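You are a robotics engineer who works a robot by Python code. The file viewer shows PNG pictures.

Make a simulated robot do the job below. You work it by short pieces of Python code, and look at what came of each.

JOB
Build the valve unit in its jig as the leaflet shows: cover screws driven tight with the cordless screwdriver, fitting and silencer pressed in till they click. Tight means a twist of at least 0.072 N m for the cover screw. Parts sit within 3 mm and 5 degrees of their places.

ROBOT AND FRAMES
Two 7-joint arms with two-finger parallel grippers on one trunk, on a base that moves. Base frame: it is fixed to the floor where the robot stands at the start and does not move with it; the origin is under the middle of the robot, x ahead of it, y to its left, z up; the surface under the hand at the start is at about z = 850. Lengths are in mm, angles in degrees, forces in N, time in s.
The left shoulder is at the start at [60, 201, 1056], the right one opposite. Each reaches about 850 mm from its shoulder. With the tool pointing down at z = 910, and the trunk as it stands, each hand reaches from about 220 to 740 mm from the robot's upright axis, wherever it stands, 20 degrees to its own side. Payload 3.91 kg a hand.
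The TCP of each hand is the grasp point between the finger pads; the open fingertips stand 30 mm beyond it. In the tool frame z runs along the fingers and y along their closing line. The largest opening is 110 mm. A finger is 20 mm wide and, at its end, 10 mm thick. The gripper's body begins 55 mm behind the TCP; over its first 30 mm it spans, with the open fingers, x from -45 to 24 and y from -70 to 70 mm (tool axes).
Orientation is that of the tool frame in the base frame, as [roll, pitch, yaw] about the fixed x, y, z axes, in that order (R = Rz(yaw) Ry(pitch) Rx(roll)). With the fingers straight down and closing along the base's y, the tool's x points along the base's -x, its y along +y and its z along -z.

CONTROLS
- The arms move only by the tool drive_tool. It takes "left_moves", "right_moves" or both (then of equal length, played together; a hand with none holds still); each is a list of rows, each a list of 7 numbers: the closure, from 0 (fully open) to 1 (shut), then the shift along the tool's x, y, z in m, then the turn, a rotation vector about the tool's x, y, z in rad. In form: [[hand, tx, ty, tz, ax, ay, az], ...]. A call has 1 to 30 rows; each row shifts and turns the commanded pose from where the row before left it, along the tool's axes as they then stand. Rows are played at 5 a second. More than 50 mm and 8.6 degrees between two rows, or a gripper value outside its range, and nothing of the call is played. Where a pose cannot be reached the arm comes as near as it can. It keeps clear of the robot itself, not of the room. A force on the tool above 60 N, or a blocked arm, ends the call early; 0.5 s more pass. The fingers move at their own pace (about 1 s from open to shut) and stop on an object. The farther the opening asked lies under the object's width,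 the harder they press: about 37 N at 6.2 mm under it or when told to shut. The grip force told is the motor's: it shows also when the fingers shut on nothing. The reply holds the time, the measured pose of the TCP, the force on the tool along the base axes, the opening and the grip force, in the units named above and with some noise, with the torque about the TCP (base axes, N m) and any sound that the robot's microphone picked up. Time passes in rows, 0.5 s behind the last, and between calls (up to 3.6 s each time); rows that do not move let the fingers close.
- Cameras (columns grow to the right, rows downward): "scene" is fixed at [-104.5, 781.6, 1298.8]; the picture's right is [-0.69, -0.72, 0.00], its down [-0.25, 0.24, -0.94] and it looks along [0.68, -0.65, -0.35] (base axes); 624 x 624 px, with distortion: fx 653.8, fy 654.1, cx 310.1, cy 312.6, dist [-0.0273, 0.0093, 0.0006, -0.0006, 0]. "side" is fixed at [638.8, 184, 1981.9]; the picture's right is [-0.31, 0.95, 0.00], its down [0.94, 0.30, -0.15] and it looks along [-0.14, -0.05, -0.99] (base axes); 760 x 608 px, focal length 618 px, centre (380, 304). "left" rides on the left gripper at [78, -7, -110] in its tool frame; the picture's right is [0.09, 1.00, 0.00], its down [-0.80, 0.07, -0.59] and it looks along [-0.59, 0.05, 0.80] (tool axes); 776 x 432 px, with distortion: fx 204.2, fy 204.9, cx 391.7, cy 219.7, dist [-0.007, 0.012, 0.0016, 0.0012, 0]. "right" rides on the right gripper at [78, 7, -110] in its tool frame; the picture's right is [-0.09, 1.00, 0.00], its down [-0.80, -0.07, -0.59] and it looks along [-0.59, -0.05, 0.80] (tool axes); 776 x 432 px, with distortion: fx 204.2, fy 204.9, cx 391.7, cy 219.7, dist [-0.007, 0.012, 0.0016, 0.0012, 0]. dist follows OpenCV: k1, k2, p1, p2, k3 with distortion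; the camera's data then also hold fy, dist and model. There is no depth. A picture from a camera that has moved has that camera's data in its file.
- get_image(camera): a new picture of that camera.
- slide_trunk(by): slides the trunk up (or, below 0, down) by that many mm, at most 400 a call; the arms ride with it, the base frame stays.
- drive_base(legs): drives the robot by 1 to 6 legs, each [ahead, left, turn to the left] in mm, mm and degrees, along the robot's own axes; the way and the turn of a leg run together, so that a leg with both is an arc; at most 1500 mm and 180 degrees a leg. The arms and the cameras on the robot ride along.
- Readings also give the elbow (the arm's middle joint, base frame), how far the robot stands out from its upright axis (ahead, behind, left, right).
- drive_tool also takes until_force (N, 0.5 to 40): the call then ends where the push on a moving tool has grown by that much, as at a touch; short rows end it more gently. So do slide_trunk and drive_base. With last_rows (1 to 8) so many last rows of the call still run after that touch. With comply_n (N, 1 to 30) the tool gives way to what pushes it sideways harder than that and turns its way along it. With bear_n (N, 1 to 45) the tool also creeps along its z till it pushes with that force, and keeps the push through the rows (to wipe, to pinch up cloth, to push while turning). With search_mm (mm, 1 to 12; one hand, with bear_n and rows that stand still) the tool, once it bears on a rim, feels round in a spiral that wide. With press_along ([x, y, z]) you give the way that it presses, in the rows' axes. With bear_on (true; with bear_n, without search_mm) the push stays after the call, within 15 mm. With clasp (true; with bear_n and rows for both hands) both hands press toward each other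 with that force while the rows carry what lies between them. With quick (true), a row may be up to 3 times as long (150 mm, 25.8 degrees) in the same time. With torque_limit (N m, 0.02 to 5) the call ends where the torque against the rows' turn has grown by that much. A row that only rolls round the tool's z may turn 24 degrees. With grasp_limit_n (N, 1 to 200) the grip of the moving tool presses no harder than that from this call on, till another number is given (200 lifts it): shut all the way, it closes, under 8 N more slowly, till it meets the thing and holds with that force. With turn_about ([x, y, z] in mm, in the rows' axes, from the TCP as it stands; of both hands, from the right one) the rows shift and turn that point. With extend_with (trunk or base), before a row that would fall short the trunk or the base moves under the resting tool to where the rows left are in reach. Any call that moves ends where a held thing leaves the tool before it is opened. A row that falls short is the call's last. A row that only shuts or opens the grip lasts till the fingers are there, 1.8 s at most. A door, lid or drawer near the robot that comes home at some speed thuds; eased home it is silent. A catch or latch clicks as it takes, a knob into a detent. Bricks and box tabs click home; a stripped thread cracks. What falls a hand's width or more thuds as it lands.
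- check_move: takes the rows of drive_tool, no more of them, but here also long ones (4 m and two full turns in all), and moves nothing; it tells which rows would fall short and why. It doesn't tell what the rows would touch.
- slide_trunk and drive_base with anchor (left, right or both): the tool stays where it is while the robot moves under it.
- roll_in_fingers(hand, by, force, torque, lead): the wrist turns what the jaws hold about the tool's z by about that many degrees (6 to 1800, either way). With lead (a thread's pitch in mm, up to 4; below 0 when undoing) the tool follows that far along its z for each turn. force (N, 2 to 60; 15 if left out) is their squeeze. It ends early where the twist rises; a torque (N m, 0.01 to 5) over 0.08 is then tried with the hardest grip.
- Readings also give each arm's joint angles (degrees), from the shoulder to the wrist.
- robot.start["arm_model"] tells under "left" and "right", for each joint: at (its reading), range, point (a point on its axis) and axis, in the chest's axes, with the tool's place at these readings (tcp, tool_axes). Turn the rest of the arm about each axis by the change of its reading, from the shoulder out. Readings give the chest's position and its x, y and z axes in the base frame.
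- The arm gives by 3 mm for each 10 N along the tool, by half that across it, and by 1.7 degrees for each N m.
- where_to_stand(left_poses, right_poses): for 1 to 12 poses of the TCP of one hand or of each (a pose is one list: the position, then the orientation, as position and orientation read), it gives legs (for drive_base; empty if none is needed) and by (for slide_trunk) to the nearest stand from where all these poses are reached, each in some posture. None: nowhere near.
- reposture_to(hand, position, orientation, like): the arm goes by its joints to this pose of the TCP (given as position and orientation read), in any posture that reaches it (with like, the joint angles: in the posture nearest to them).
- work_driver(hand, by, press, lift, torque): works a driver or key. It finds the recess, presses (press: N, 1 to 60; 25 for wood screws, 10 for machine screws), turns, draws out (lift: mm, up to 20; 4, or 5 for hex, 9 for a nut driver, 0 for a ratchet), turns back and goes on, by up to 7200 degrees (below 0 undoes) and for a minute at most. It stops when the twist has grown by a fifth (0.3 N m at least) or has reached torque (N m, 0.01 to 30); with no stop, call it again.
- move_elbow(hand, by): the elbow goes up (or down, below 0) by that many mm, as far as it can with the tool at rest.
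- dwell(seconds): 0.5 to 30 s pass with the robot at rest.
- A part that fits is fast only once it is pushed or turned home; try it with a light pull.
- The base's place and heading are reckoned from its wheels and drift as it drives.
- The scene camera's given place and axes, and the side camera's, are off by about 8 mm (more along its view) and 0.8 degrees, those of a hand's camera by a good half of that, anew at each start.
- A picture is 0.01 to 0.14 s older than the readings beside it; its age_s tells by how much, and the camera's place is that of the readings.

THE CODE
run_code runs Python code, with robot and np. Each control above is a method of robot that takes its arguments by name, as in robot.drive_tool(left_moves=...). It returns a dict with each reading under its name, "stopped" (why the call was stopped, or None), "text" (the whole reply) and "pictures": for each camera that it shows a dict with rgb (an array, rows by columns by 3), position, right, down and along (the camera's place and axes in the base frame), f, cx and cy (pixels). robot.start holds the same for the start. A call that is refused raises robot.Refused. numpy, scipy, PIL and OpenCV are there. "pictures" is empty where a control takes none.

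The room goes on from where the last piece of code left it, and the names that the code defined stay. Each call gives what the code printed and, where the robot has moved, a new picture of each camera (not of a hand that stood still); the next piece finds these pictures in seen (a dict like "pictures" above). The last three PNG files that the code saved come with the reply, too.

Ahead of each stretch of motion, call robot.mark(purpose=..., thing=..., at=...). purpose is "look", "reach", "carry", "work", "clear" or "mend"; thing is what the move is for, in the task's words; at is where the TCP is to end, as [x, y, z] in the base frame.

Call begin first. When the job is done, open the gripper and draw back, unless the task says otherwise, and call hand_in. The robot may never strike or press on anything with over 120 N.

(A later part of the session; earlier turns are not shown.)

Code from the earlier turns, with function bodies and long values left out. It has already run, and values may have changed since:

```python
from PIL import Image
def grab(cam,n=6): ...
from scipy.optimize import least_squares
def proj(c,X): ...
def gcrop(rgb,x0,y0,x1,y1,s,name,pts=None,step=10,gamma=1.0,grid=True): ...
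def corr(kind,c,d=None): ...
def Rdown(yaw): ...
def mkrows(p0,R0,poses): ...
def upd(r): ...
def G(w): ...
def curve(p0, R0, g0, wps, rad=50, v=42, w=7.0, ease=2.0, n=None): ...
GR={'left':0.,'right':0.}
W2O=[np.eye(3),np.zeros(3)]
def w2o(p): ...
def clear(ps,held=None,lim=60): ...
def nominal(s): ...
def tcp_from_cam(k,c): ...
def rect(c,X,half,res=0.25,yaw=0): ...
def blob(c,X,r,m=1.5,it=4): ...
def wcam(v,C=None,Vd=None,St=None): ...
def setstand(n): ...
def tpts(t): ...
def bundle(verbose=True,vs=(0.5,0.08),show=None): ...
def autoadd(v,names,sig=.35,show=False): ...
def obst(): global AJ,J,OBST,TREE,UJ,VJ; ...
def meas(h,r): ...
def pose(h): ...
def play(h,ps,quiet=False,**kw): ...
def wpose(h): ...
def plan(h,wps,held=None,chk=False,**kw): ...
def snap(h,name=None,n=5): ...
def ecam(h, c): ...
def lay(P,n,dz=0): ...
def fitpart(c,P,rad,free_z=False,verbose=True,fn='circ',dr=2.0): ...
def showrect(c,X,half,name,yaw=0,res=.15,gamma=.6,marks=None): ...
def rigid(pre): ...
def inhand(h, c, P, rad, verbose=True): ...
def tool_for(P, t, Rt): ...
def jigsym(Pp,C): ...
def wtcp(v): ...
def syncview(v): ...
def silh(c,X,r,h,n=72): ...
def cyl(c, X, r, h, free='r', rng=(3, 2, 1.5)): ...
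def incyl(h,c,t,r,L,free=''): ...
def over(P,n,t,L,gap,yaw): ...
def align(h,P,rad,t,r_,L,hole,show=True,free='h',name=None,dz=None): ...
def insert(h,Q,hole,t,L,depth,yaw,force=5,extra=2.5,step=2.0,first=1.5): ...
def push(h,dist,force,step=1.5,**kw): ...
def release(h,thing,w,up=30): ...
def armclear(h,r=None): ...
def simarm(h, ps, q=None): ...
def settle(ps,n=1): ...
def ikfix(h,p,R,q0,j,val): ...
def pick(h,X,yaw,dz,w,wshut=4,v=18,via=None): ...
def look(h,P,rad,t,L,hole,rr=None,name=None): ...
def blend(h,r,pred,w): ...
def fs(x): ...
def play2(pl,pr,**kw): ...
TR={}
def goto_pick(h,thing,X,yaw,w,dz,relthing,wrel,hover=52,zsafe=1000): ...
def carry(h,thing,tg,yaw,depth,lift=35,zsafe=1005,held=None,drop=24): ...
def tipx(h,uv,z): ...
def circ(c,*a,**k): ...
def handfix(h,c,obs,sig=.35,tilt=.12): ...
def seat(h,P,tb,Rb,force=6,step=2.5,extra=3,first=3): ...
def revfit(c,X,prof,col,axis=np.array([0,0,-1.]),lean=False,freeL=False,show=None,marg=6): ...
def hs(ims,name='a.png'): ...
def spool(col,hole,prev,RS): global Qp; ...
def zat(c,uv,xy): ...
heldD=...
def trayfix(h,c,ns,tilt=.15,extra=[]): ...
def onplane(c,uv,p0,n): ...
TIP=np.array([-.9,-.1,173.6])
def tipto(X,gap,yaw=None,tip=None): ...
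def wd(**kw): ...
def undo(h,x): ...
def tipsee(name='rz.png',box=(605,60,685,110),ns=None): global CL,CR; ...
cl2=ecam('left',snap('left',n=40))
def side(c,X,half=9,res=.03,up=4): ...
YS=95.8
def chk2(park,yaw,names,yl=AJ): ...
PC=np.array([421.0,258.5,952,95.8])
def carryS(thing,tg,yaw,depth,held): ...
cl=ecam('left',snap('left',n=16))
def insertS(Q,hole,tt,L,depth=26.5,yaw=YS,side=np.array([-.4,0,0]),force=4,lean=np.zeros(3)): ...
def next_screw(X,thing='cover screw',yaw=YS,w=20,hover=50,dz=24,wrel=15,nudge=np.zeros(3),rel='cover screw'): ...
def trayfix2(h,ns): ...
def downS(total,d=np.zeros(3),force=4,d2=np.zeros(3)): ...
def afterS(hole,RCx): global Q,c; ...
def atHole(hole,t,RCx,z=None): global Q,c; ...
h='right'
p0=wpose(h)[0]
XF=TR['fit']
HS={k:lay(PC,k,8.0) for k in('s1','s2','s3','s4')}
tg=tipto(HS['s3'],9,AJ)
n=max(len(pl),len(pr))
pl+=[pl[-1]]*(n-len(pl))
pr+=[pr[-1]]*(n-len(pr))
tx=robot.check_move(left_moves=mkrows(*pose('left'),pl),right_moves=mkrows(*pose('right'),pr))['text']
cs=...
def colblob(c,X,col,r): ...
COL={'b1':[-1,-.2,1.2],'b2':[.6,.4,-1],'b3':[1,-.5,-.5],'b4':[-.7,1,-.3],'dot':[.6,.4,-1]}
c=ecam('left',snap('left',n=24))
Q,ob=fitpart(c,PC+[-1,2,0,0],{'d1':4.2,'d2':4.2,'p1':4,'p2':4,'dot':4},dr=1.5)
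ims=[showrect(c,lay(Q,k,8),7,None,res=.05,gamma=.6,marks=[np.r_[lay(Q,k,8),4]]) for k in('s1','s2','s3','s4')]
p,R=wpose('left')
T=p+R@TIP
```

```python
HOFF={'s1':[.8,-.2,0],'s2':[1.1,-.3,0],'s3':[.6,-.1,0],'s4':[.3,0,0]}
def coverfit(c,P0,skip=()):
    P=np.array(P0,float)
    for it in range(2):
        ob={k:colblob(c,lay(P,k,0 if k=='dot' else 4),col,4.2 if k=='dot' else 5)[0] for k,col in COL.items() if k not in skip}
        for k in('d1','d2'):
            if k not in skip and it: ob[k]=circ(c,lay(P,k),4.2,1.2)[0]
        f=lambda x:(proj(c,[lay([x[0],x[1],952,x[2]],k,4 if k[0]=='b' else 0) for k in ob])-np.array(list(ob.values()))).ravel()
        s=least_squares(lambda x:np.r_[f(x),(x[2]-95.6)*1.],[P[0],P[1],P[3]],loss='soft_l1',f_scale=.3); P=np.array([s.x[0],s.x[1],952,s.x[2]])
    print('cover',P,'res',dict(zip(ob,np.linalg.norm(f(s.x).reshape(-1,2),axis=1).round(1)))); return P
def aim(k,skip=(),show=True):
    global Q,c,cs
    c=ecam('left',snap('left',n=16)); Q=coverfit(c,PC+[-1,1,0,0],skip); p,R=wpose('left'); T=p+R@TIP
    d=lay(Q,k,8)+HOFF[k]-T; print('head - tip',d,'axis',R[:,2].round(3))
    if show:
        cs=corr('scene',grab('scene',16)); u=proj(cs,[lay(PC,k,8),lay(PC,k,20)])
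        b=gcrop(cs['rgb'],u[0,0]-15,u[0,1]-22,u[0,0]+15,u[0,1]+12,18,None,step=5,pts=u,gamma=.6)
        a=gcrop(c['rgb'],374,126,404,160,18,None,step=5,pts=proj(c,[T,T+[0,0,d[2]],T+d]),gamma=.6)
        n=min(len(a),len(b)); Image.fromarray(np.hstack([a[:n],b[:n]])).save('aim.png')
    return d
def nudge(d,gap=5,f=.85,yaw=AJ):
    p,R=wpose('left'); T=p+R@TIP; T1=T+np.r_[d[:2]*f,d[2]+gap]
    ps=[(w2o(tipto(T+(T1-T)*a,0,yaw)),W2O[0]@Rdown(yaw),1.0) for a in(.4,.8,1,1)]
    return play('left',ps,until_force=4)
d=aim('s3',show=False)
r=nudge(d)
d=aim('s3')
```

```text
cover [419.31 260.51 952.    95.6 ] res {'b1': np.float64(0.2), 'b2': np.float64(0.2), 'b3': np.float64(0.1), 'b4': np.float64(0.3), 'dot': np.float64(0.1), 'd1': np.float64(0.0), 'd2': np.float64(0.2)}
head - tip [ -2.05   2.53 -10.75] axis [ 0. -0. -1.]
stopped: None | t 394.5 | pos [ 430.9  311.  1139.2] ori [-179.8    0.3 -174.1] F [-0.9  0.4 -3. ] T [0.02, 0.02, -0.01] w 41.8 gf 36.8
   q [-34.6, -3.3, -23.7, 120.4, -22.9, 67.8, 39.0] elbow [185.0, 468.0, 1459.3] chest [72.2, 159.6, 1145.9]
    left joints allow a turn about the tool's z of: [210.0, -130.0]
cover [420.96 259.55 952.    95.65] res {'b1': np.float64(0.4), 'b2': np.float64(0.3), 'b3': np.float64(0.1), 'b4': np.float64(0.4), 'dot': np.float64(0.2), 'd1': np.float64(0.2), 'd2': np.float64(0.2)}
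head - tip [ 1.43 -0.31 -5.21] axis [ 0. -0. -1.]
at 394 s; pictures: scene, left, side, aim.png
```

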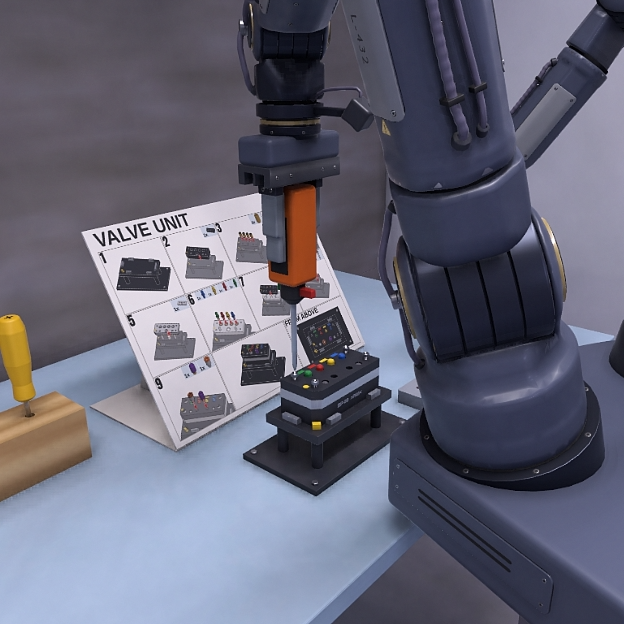

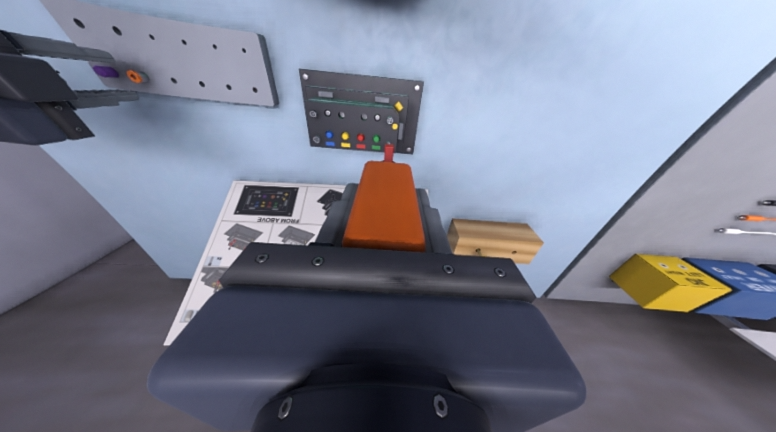

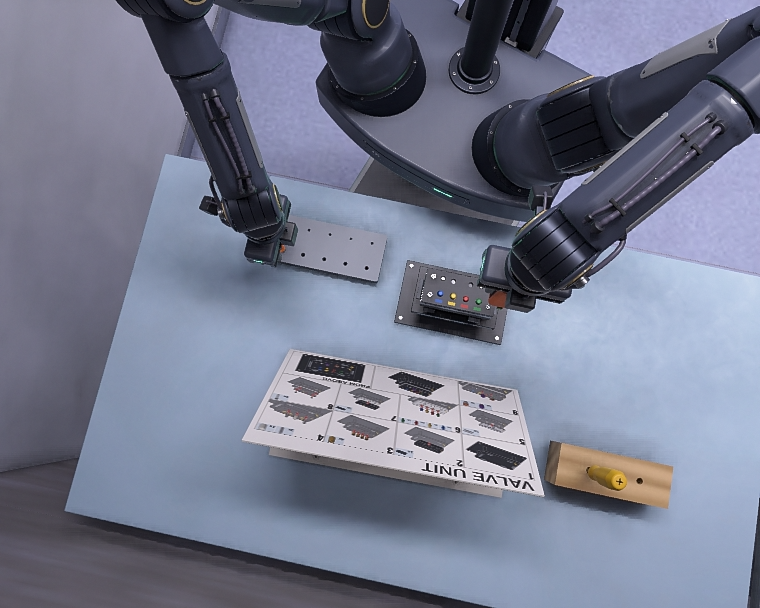

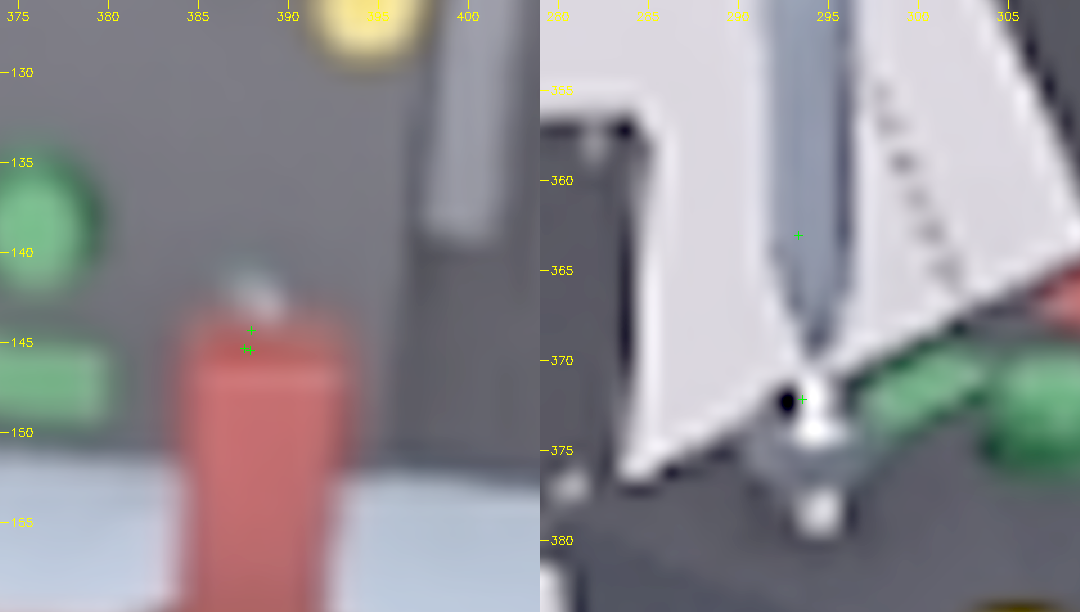

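```python
r=nudge(d,gap=6,f=.85)
d=aim('s3')
```

```text
stopped: None | t 395.4 | pos [ 432.2  310.7 1139.5] ori [-179.8    0.3 -174. ] F [-0.1  0.3 -3.6] T [0.02, 0.05, -0.02] w 41.8 gf 36.8
   q [-34.5, -3.0, -23.8, 120.0, -22.7, 67.9, 38.7] elbow [185.8, 468.0, 1460.8] chest [72.3, 159.6, 1145.9]
    left joints allow a turn about the tool's z of: [210.0, -130.0]
cover [420.12 259.26 952.    95.62] res {'b1': np.float64(0.3), 'b2': np.float64(0.2), 'b3': np.float64(0.1), 'b4': np.float64(0.3), 'dot': np.float64(0.1), 'd1': np.float64(0.1), 'd2': np.float64(0.1)}
head - tip [-0.54 -0.16 -5.97] axis [ 0. -0. -1.]
at 395 s; pictures: scene, side, aim.png
```

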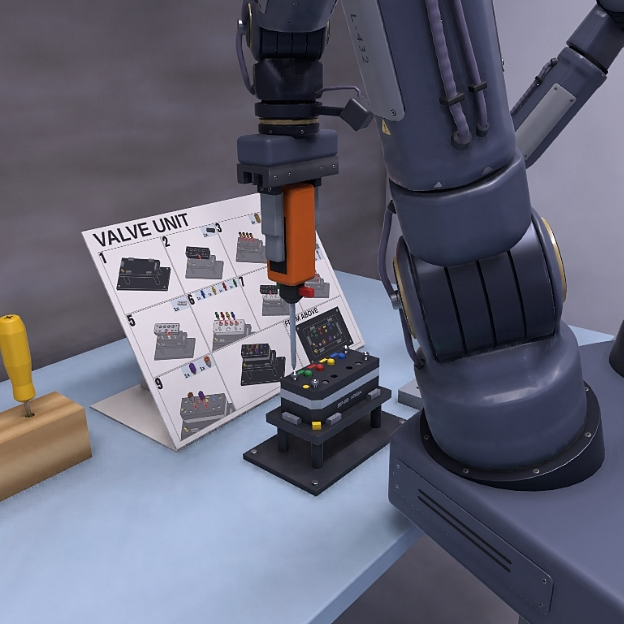

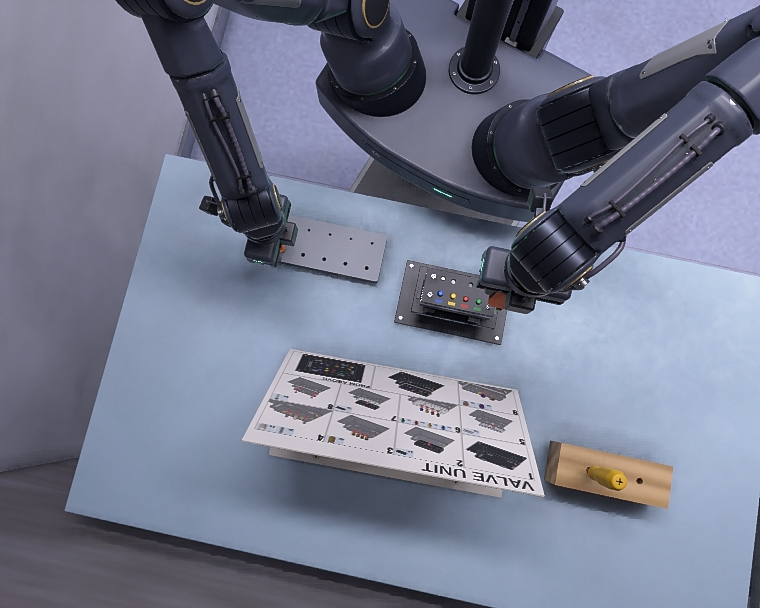

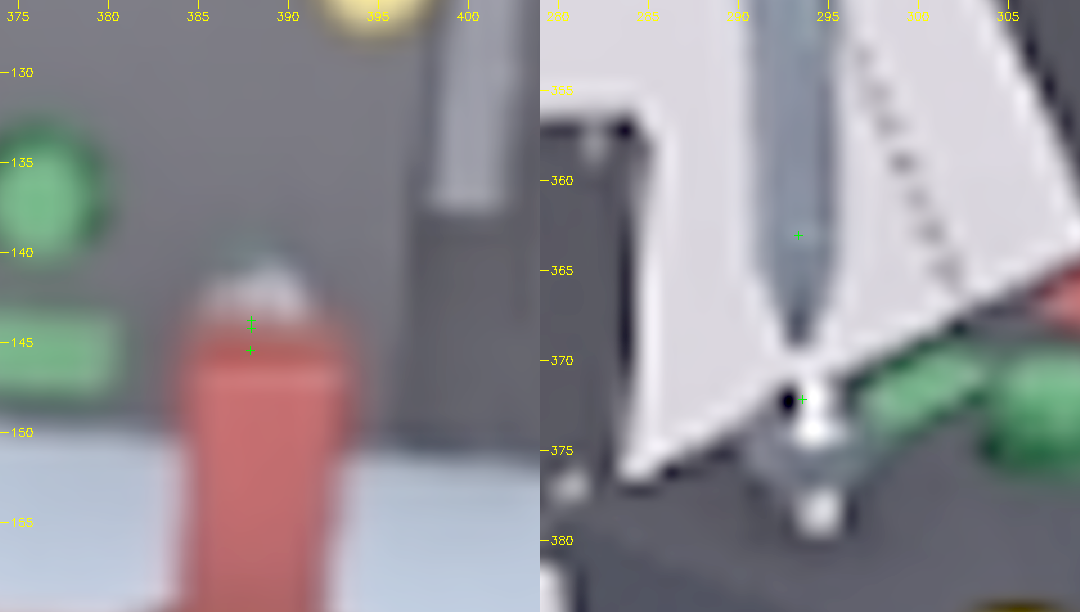

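```python
robot.mark(purpose='work',thing='cover screw',at=list(map(float,pose('left')[0]-[0,0,11])))
r=wd(by=7200,press=14,lift=4,torque=0.12)
print(r['text'])
cs=corr('scene',grab('scene',16)); gcrop(cs['rgb'],275,335,385,395,11,'sz.png',step=5,gamma=.6,pts=proj(cs,[lay(PC,'s3',3.1),lay(PC,'s3',8)]))
```

```text
stopped: the bit climbs out: the screw is home, or wants a harder push | t 422.8 | pos [ 431.9  311.9 1128.5] ori [-179.9    1.1 -174. ] F [ 0.8  0.6 -7.4] T [-0.02, -0.04, 0.07] w 41.8 gf 37.2
   q [-33.5, -2.6, -23.3, 122.1, -23.6, 64.8, 39.6] elbow [185.4, 467.5, 1462.5] chest [72.4, 159.6, 1145.9]
    turned: 0.0 / stopped: the bit climbs out: the screw is home, or wants a harder push
clock: 422.8
left_position: [431.9, 311.9, 1128.5]
left_orientation: [-179.9, 1.1, -174.0]
left_force: [0.8, 0.6, -7.4]
left_torque: [-0.02, -0.04, 0.07]
left_grip_width: 41.8
left_finger_force: 37.2
left_joint angles: [-33.5, -2.6, -23.3, 122.1, -23.6, 64.8, 39.6]
left_elbow: [185.4, 467.5, 1462.5]
right_position: [432.6, -72.8, 939.2]
right_orientation: [179.8, 0.1, -83.8]
right_force: [0.3, 0.4, -0.6]
right_torque: [0.0, -0.02, 0.01]
right_grip_width: 29.7
right_finger_force: 0.0
right_joint angles: [-3.0, 39.4, 6.4, 115.9, -43.2, 36.1, -62.7]
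right_elbow: [279.6, -171.9, 1396.6]
trunk travel left (down, up): [-591.0, -1.0]
robot x, y, heading: [73.9, 157.8, -12.3]
stands out: [464.0, 287.0, 394.0, 348.0]
chest position: [72.4, 159.6, 1145.9]
chest axes: [[0.9764, -0.2158, -0.0017], [0.2158, 0.9764, -0.0004], [0.0017, 0.0, 1.0]]
turned: 0.0
stopped: the bit climbs out: the screw is home, or wants a harder push
at 423 s; pictures: scene, right, left, side, sz.png
```

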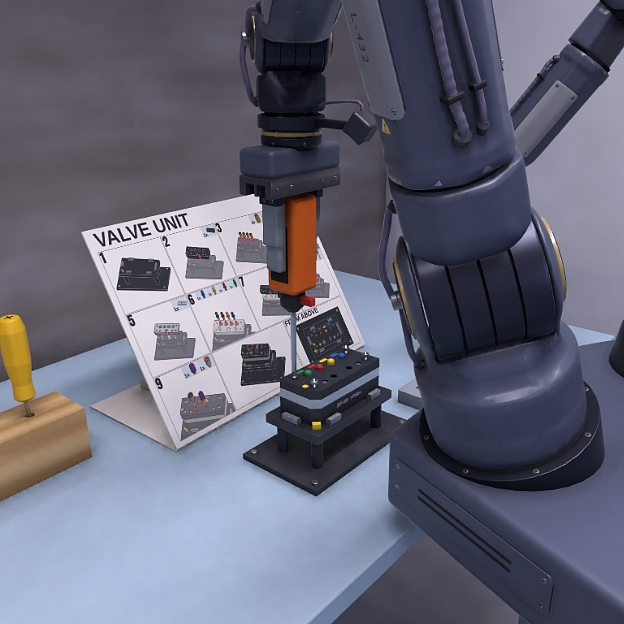

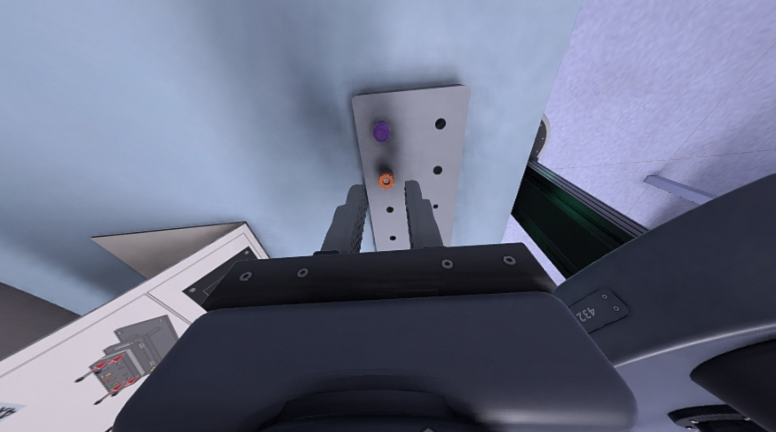

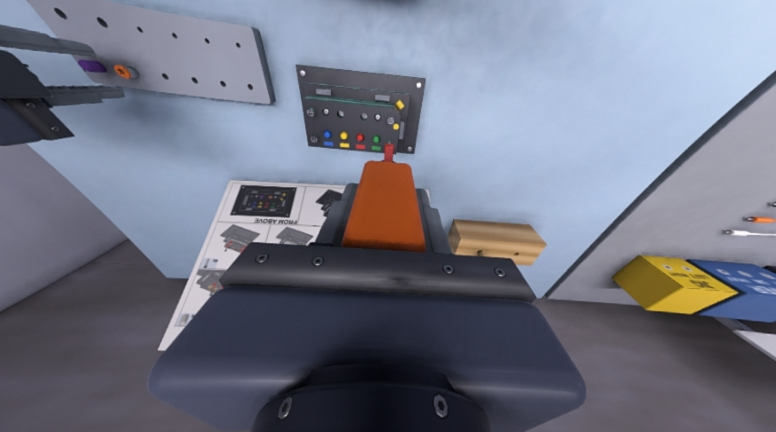

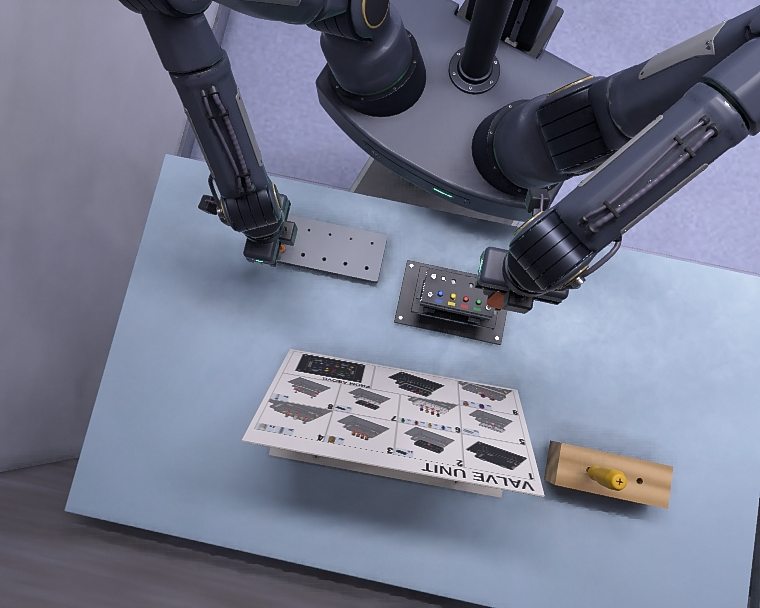

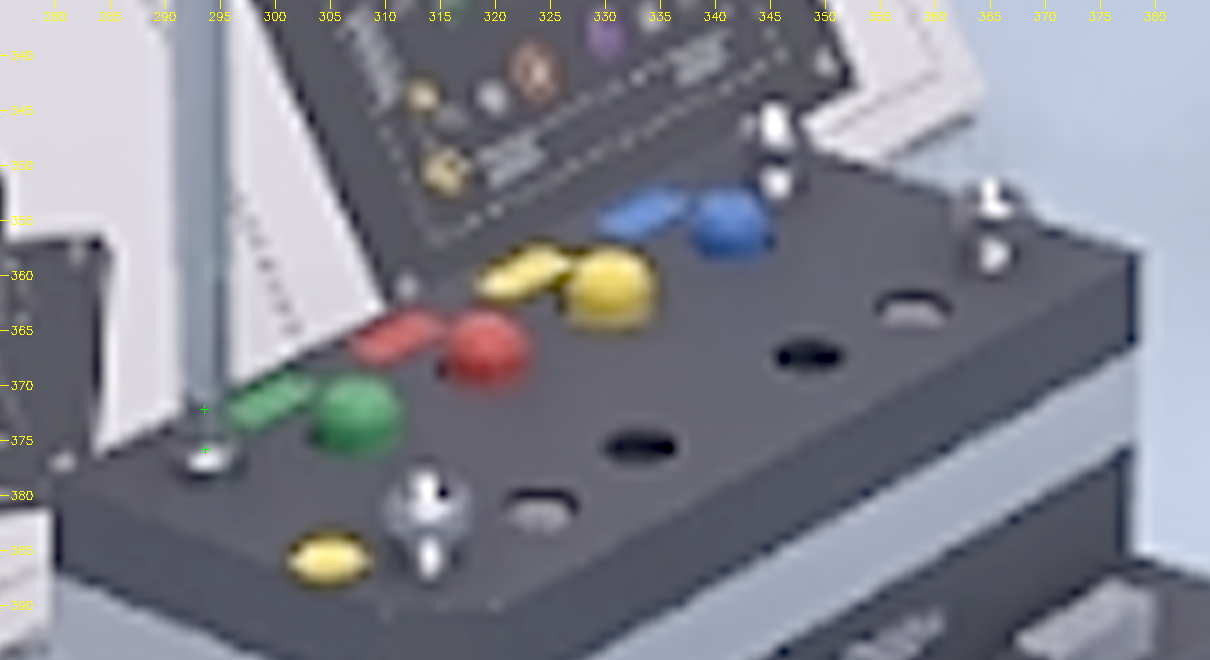

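```python
r=upd(robot.dwell(seconds=1.0)); print(r['text'])
cs=corr('scene',grab('scene',20)); gcrop(cs['rgb'],278,358,312,388,26,'sz.png',step=5,gamma=.6,pts=proj(cs,[lay(PC,'s3',3.1),lay(PC,'s3',0)]))
```

```text
clock: 423.8
left_position: [431.3, 310.8, 1129.1]
left_orientation: [-179.9, 1.1, -174.1]
left_force: [0.1, 0.0, -4.1]
left_mean force: [-0.05, 0.1, -4.48]
left_torque: [-0.02, 0.01, 0.03]
left_grip_width: 41.8
left_finger_force: 37.1
left_joint angles: [-33.5, -2.6, -23.3, 121.9, -23.6, 65.1, 39.5]
left_elbow: [185.4, 467.5, 1462.5]
right_position: [432.5, -72.8, 939.0]
right_orientation: [179.8, 0.1, -83.8]
right_force: [-0.6, 1.0, 0.5]
right_mean force: [-0.06, -0.16, 0.15]
right_torque: [0.0, -0.02, 0.0]
right_grip_width: 29.7
right_finger_force: 0.2
right_joint angles: [-3.0, 39.4, 6.4, 115.9, -43.2, 36.1, -62.7]
right_elbow: [279.6, -171.9, 1396.6]
trunk travel left (down, up): [-591.0, -1.0]
robot x, y, heading: [73.9, 157.8, -12.3]
stands out: [464.0, 287.0, 394.0, 348.0]
chest position: [72.2, 159.6, 1145.9]
chest axes: [[0.9764, -0.2158, -0.0016], [0.2158, 0.9764, -0.0003], [0.0016, -0.0001, 1.0]]
at 424 s; pictures: scene, side, sz.png
```

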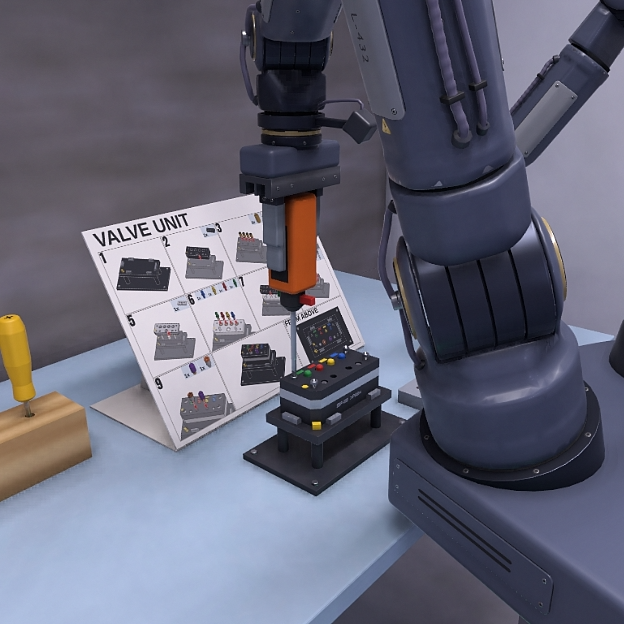

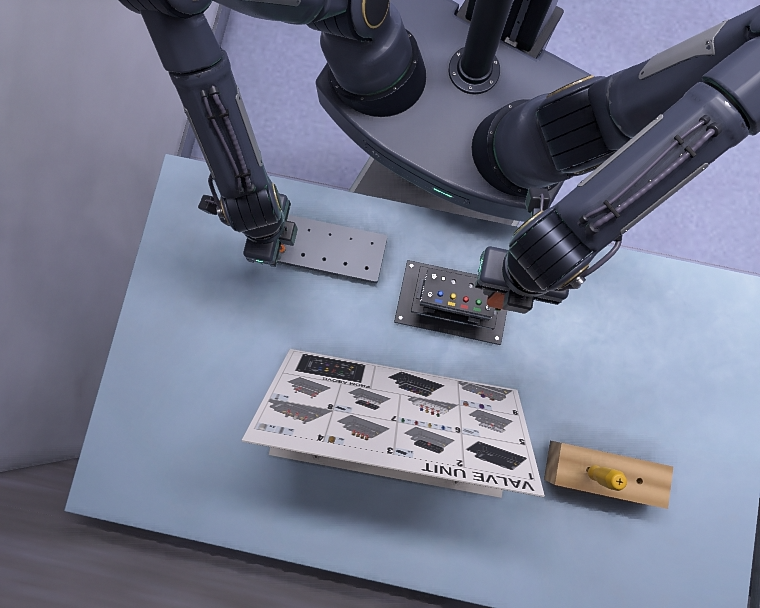

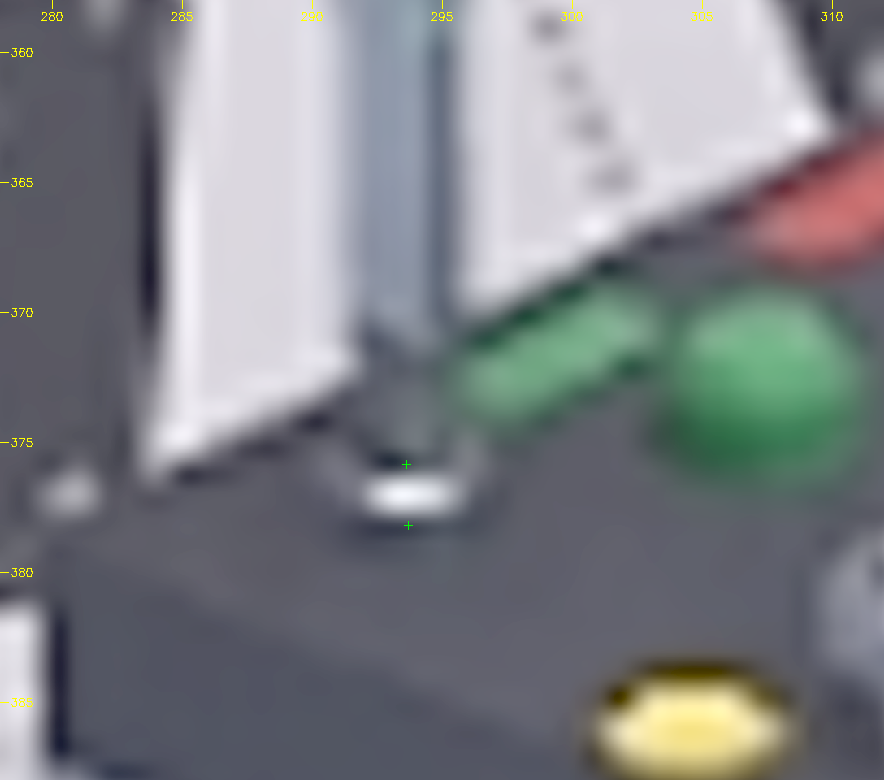

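```python
p,R=pose('left')
robot.mark(purpose='work',thing='cover screw',at=list(map(float,p-[0,0,2])))
def sh(r): print(r['clock'],r['left_position'],'F',r['left_force'],r.get('left_mean force'),'T',r['left_torque'],r['left_grip_width'],[l for l in r['text'].split('\n') if not l.startswith(('clock','left_','right_','trunk travel','robot x','stands out','chest '))])
r=upd(robot.drive_tool(left_moves=[[1.0,0,0,0,0,0,0]]*7,bear_n=24)); sh(r)
for i in range(3):
    r=upd(robot.dwell(seconds=.5)); sh(r)
r=upd(robot.drive_tool(left_moves=[[1.0,0,0,-.003,0,0,0],[1.0,0,0,-.003,0,0,0]])); sh(r)
blend('left',r,None,1)
```

```text
425.5 [432.3, 310.2, 1127.9] F [-1.1, 0.8, 20.8] [-0.75, 1.26, 17.44] T [0.27, 0.02, 0.06] 41.8 ["left joints allow a turn about the tool's z of: [210.0, -130.0]"]
426.1 [432.4, 309.5, 1126.3] F [0.0, 1.8, 16.4] [-0.3, 1.69, 18.54] T [0.24, 0.09, 0.22] 41.5 []
426.6 [432.5, 309.3, 1126.1] F [-0.5, 1.3, 17.7] [-0.62, 0.91, 17.41] T [0.23, 0.02, 0.4] 41.8 []
427.2 [433.1, 309.7, 1127.2] F [-0.5, 1.8, 20.0] [0.04, 1.46, 17.62] T [0.28, 0.1, 0.04] 41.8 []
427.9 [432.2, 309.8, 1126.4] F [1.5, 0.2, 3.8] None T [0.12, -0.13, 0.18] 42.0 ["left joints allow a turn about the tool's z of: [210.0, -130.0]"]
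at 428 s; pictures: scene, side
```

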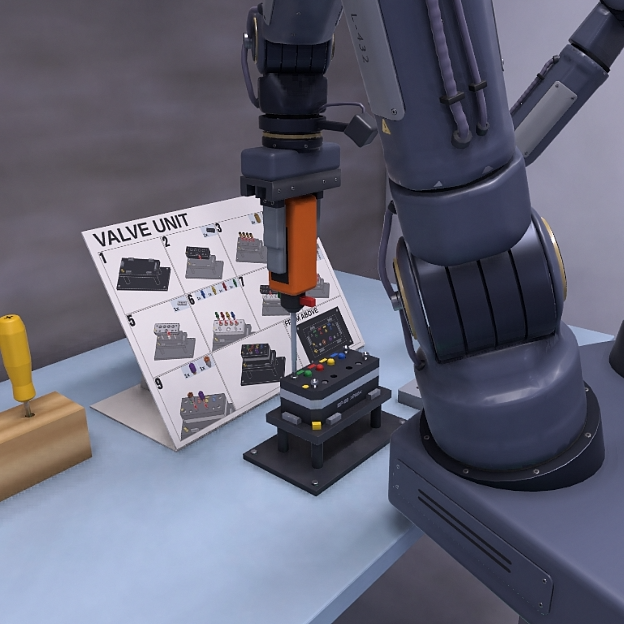

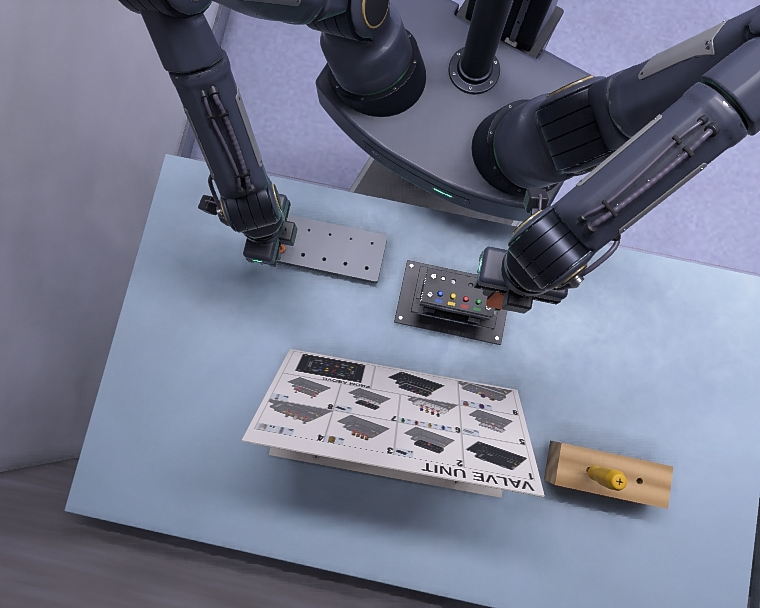

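```python
def hop(k,extra=0,gap=7,off=np.zeros(3)):
    p,R=wpose('left'); tg=tipto(lay(PCl,k,8)+HOFF[k]+off,gap,AJ)
    robot.mark(purpose='reach',thing='cover screw, with the cordless screwdriver',at=list(map(float,w2o(tg))))
    zt=tg[2]+9; T=p+R@TIP; up=tipto(np.r_[T[:2],zt-173.6],0,AJ)
    ps=[(w2o(p+[0,0,3+extra/2]),W2O[0]@R,1.0),(w2o(p+[0,0,8+extra]),W2O[0]@R,1.0)]
    ps+=curve(ps[-1][0],ps[-1][1],1.0,[(w2o(up+[0,0,extra]),W2O[0]@Rdown(AJ),1.0,8),(w2o(np.r_[tg[:2],zt+extra]),W2O[0]@Rdown(AJ),1.0,9),(w2o(tg+[0,0,extra]),W2O[0]@Rdown(AJ),1.0)],v=20)
    print(len(ps),clear(ps[2:],heldD))
    return play('left',settle(ps,2))
PCl=np.array([420.4,259.8,952,95.6])
r=hop('s2',extra=2.5)
c=ecam('left',snap('left',n=10)); p,R=wpose('left')
gcrop(c['rgb'],365,120,485,200,9,'lz.png',pts=proj(c,[lay(PCl,n) for n in ('p1','p2','d1','d2','dot')]+[lay(PCl,k,8) for k in HOFF]+[p+R@TIP]),gamma=.6)
cs=corr('scene',grab('scene',16)); gcrop(cs['rgb'],275,335,385,395,11,'sz.png',step=5,gamma=.6)
```

```text
11 {'jig': (11, 0)}
stopped: None | t 430.6 | pos [ 409.4  207.9 1141. ] ori [-180.     0.5 -174. ] F [-0.7  0.  -3.3] T [-0.02, 0.01, 0.02] w 42.0 gf 37.5
   q [-41.3, 6.5, -12.9, 117.9, -18.0, 66.4, 55.6] elbow [221.0, 422.3, 1470.9] chest [72.8, 157.9, 1147.6]
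    left joints allow a turn about the tool's z of: [230.0, -120.0]
at 431 s; pictures: scene, left, side, lz.png, sz.png
```

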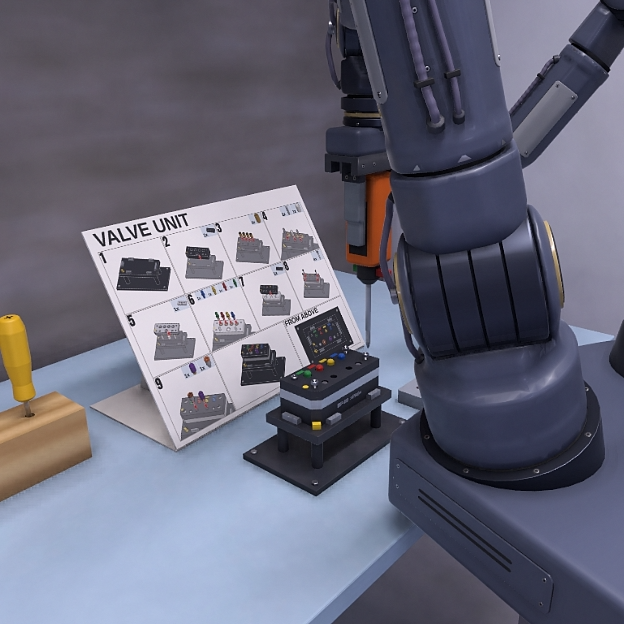

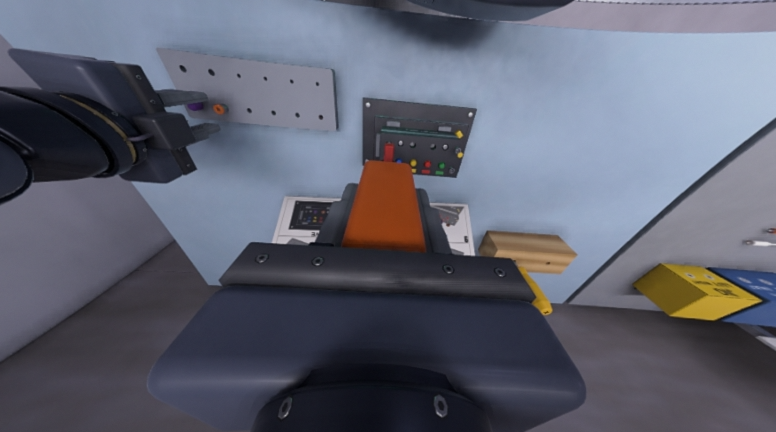

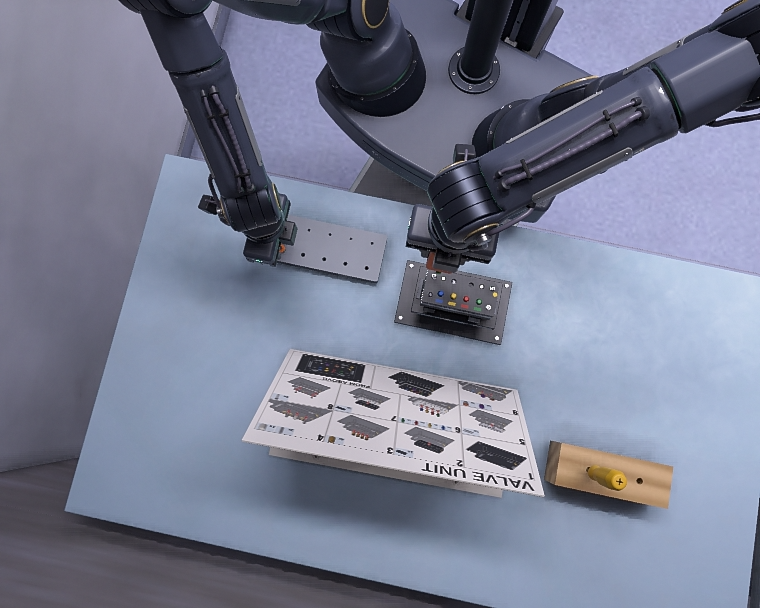

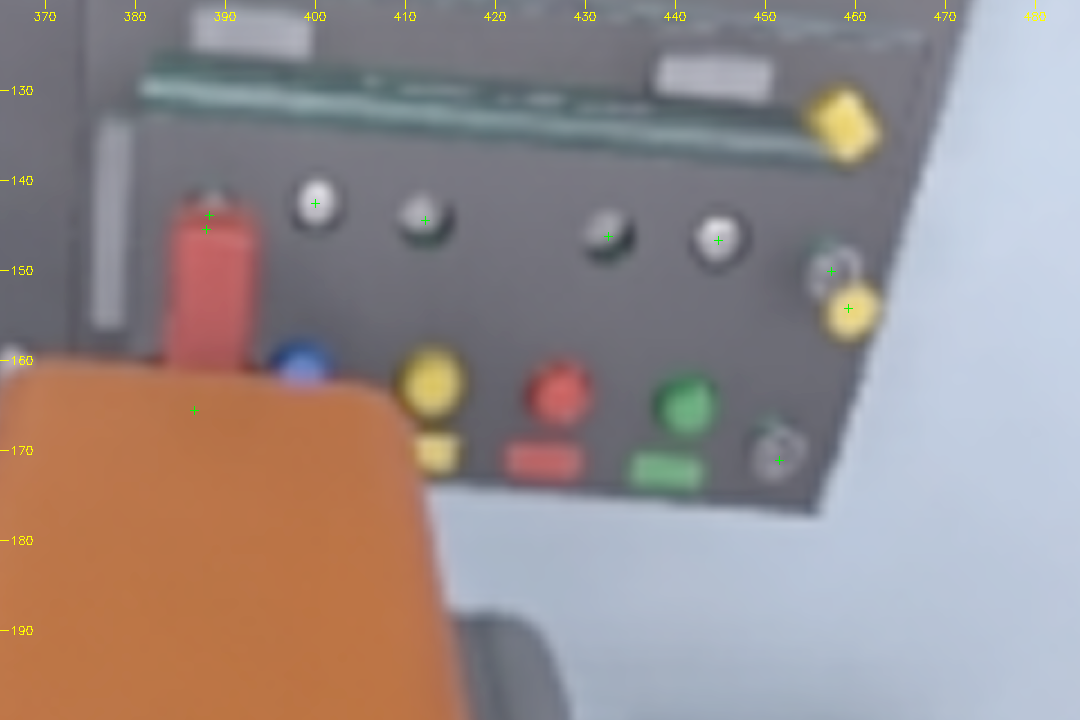

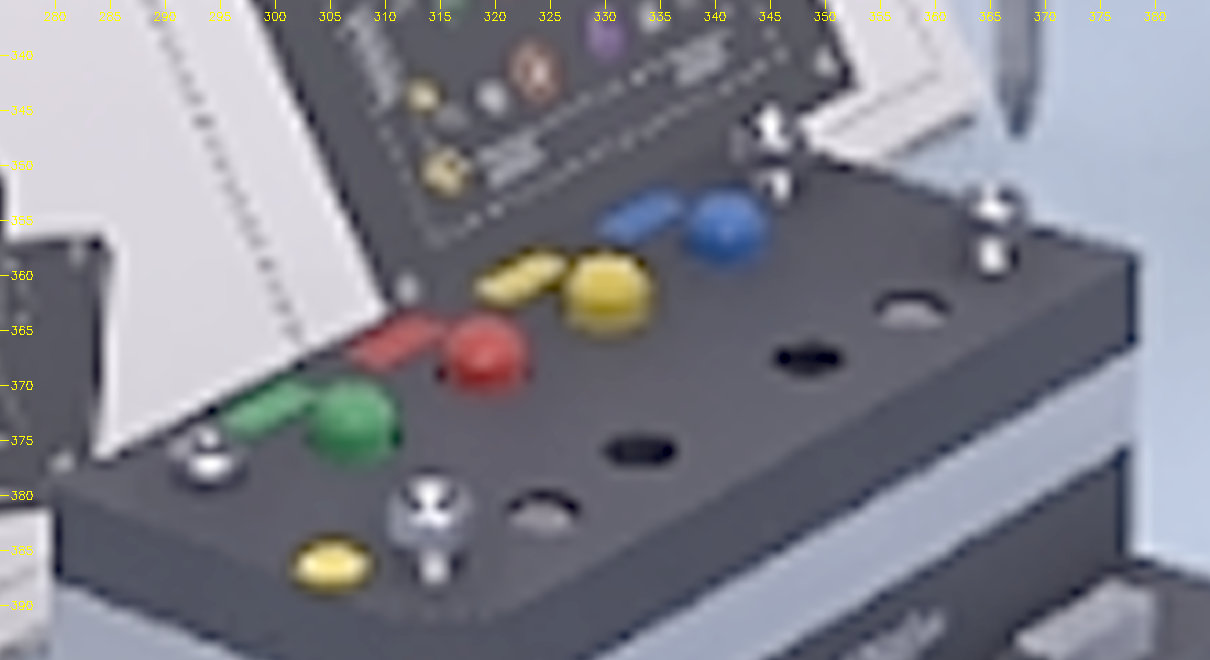

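```python
d=aim('s2',skip=('b1',))
```

```text
cover [420.11 260.1  952.    95.62] res {'b2': np.float64(0.0), 'b3': np.float64(0.2), 'b4': np.float64(0.1), 'dot': np.float64(0.6), 'd1': np.float64(0.1), 'd2': np.float64(0.2)}
head - tip [ 0.86  0.38 -8.03] axis [ 0.  0. -1.]
at 431 s; pictures: aim.png
```

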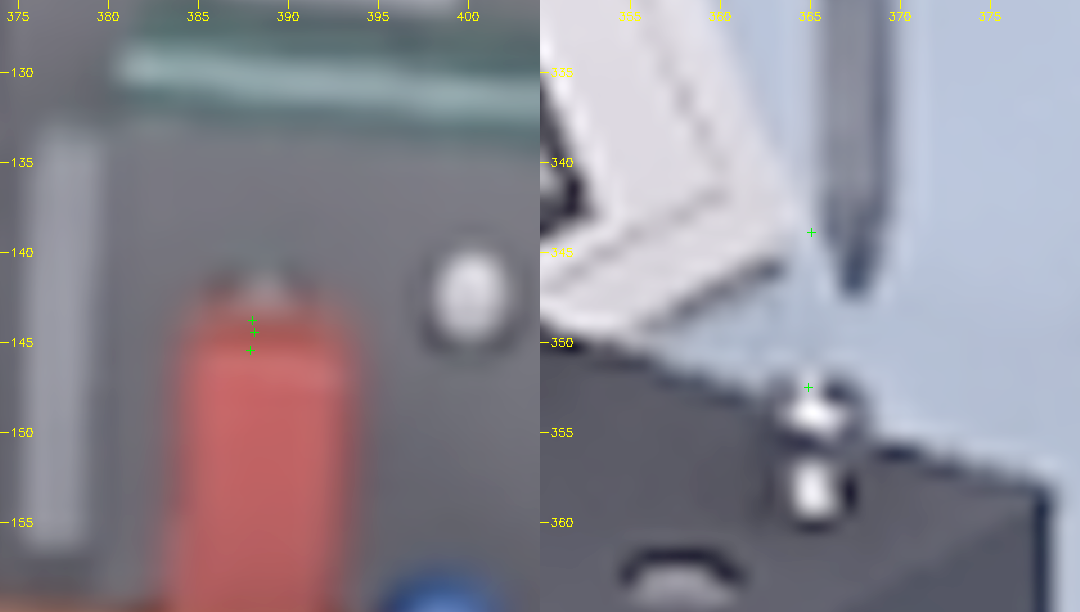

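```python
def drvfeat(rgb):
    im=rgb.astype(float); red=(im[...,0]-im[...,1])/(im.sum(2)+30)
    def edge(v,x0):
        m=(np.percentile(v,90)+np.percentile(v,10))/2; i=np.where(np.diff((v>m).astype(int))!=0)[0]
        return [x0+k+(m-v[k])/(v[k+1]-v[k]) for k in i]
    bar=[np.mean(edge(red[y,378:400],378)) for y in range(148,158)]
    top=[edge(red[136:152,x],136)[0] for x in range(386,392)]
    org=(im[...,0]-im[...,2])/(im.sum(2)+30)
    fr=[edge(org[152:170,x],152)[0] for x in list(range(372,380))]
    lr=[edge(org[y,345:430],345) for y in (170,175,180)]
    bk=[edge(org[y,330:440],330) for y in (215,225,235)]
    return dict(bar=np.mean(bar),top=np.mean(top),front=np.mean(fr),near=np.mean([[a[0],a[-1]] for a in lr],0),back=np.mean([[a[0],a[-1]] for a in bk],0))
for nm,im in (('cl',cl['rgb']),('cl2',cl2['rgb']),('now',c['rgb'])):
    try: print(nm,{k:np.round(v,2) for k,v in drvfeat(im).items()})
    except Exception as e: print(nm,e)
a=gcrop(cl2['rgb'],335,135,440,255,5,None); b=gcrop(c['rgb'],335,135,440,255,5,None); Image.fromarray(np.hstack([a,b])).save('h.png')
```

```text
cl {'bar': np.float64(388.44), 'top': np.float64(144.2), 'front': np.float64(161.05), 'near': array([361.7 , 411.28]), 'back': array([346.26, 421.4 ])}
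cl2 {'bar': np.float64(388.34), 'top': np.float64(143.91), 'front': np.float64(160.64), 'near': array([357.57, 411.53]), 'back': array([346.54, 421.94])}
now {'bar': np.float64(388.56), 'top': np.float64(143.18), 'front': np.float64(159.89), 'near': array([361.6 , 417.66]), 'back': array([346.56, 421.25])}
at 431 s; pictures: h.png
```

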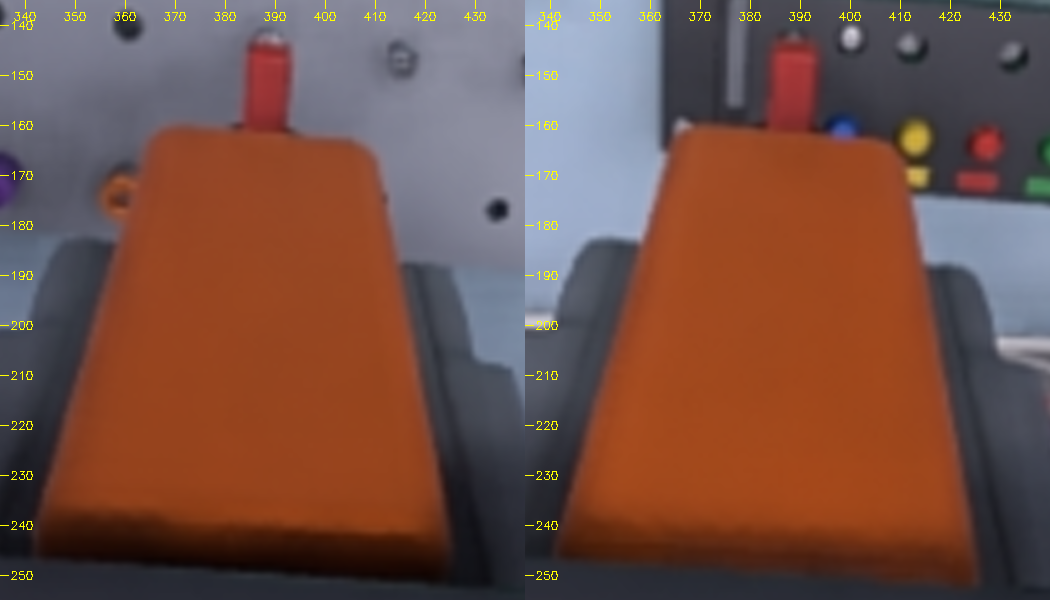

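```python
TIP=np.array([.9,-.1,173.6])
d=aim('s2',skip=('b1',),show=False)
r=nudge(d,gap=5.5,f=.75)
d=aim('s2',skip=('b1',))
```

```text
cover [420.12 260.1  952.    95.62] res {'b2': np.float64(0.0), 'b3': np.float64(0.2), 'b4': np.float64(0.1), 'dot': np.float64(0.6), 'd1': np.float64(0.1), 'd2': np.float64(0.2)}
head - tip [ 2.65  0.56 -8.03] axis [ 0.  0. -1.]
stopped: None | t 431.6 | pos [ 412.5  209.3 1138.6] ori [ 179.9    0.5 -174. ] F [ 0.2 -0.3 -4.4] T [-0.01, 0.01, 0.0] w 42.0 gf 37.2
   q [-40.9, 6.9, -13.1, 117.9, -18.0, 65.9, 55.1] elbow [222.5, 424.8, 1471.2] chest [72.9, 157.9, 1147.6]
    left joints allow a turn about the tool's z of: [230.0, -120.0]
cover [419.82 259.79 952.    95.67] res {'b2': np.float64(0.2), 'b3': np.float64(0.2), 'b4': np.float64(0.2), 'dot': np.float64(0.5), 'd1': np.float64(0.2), 'd2': np.float64(0.2)}
head - tip [-0.01 -0.62 -5.32] axis [ 0.  0. -1.]
at 432 s; pictures: scene, side, aim.png
```

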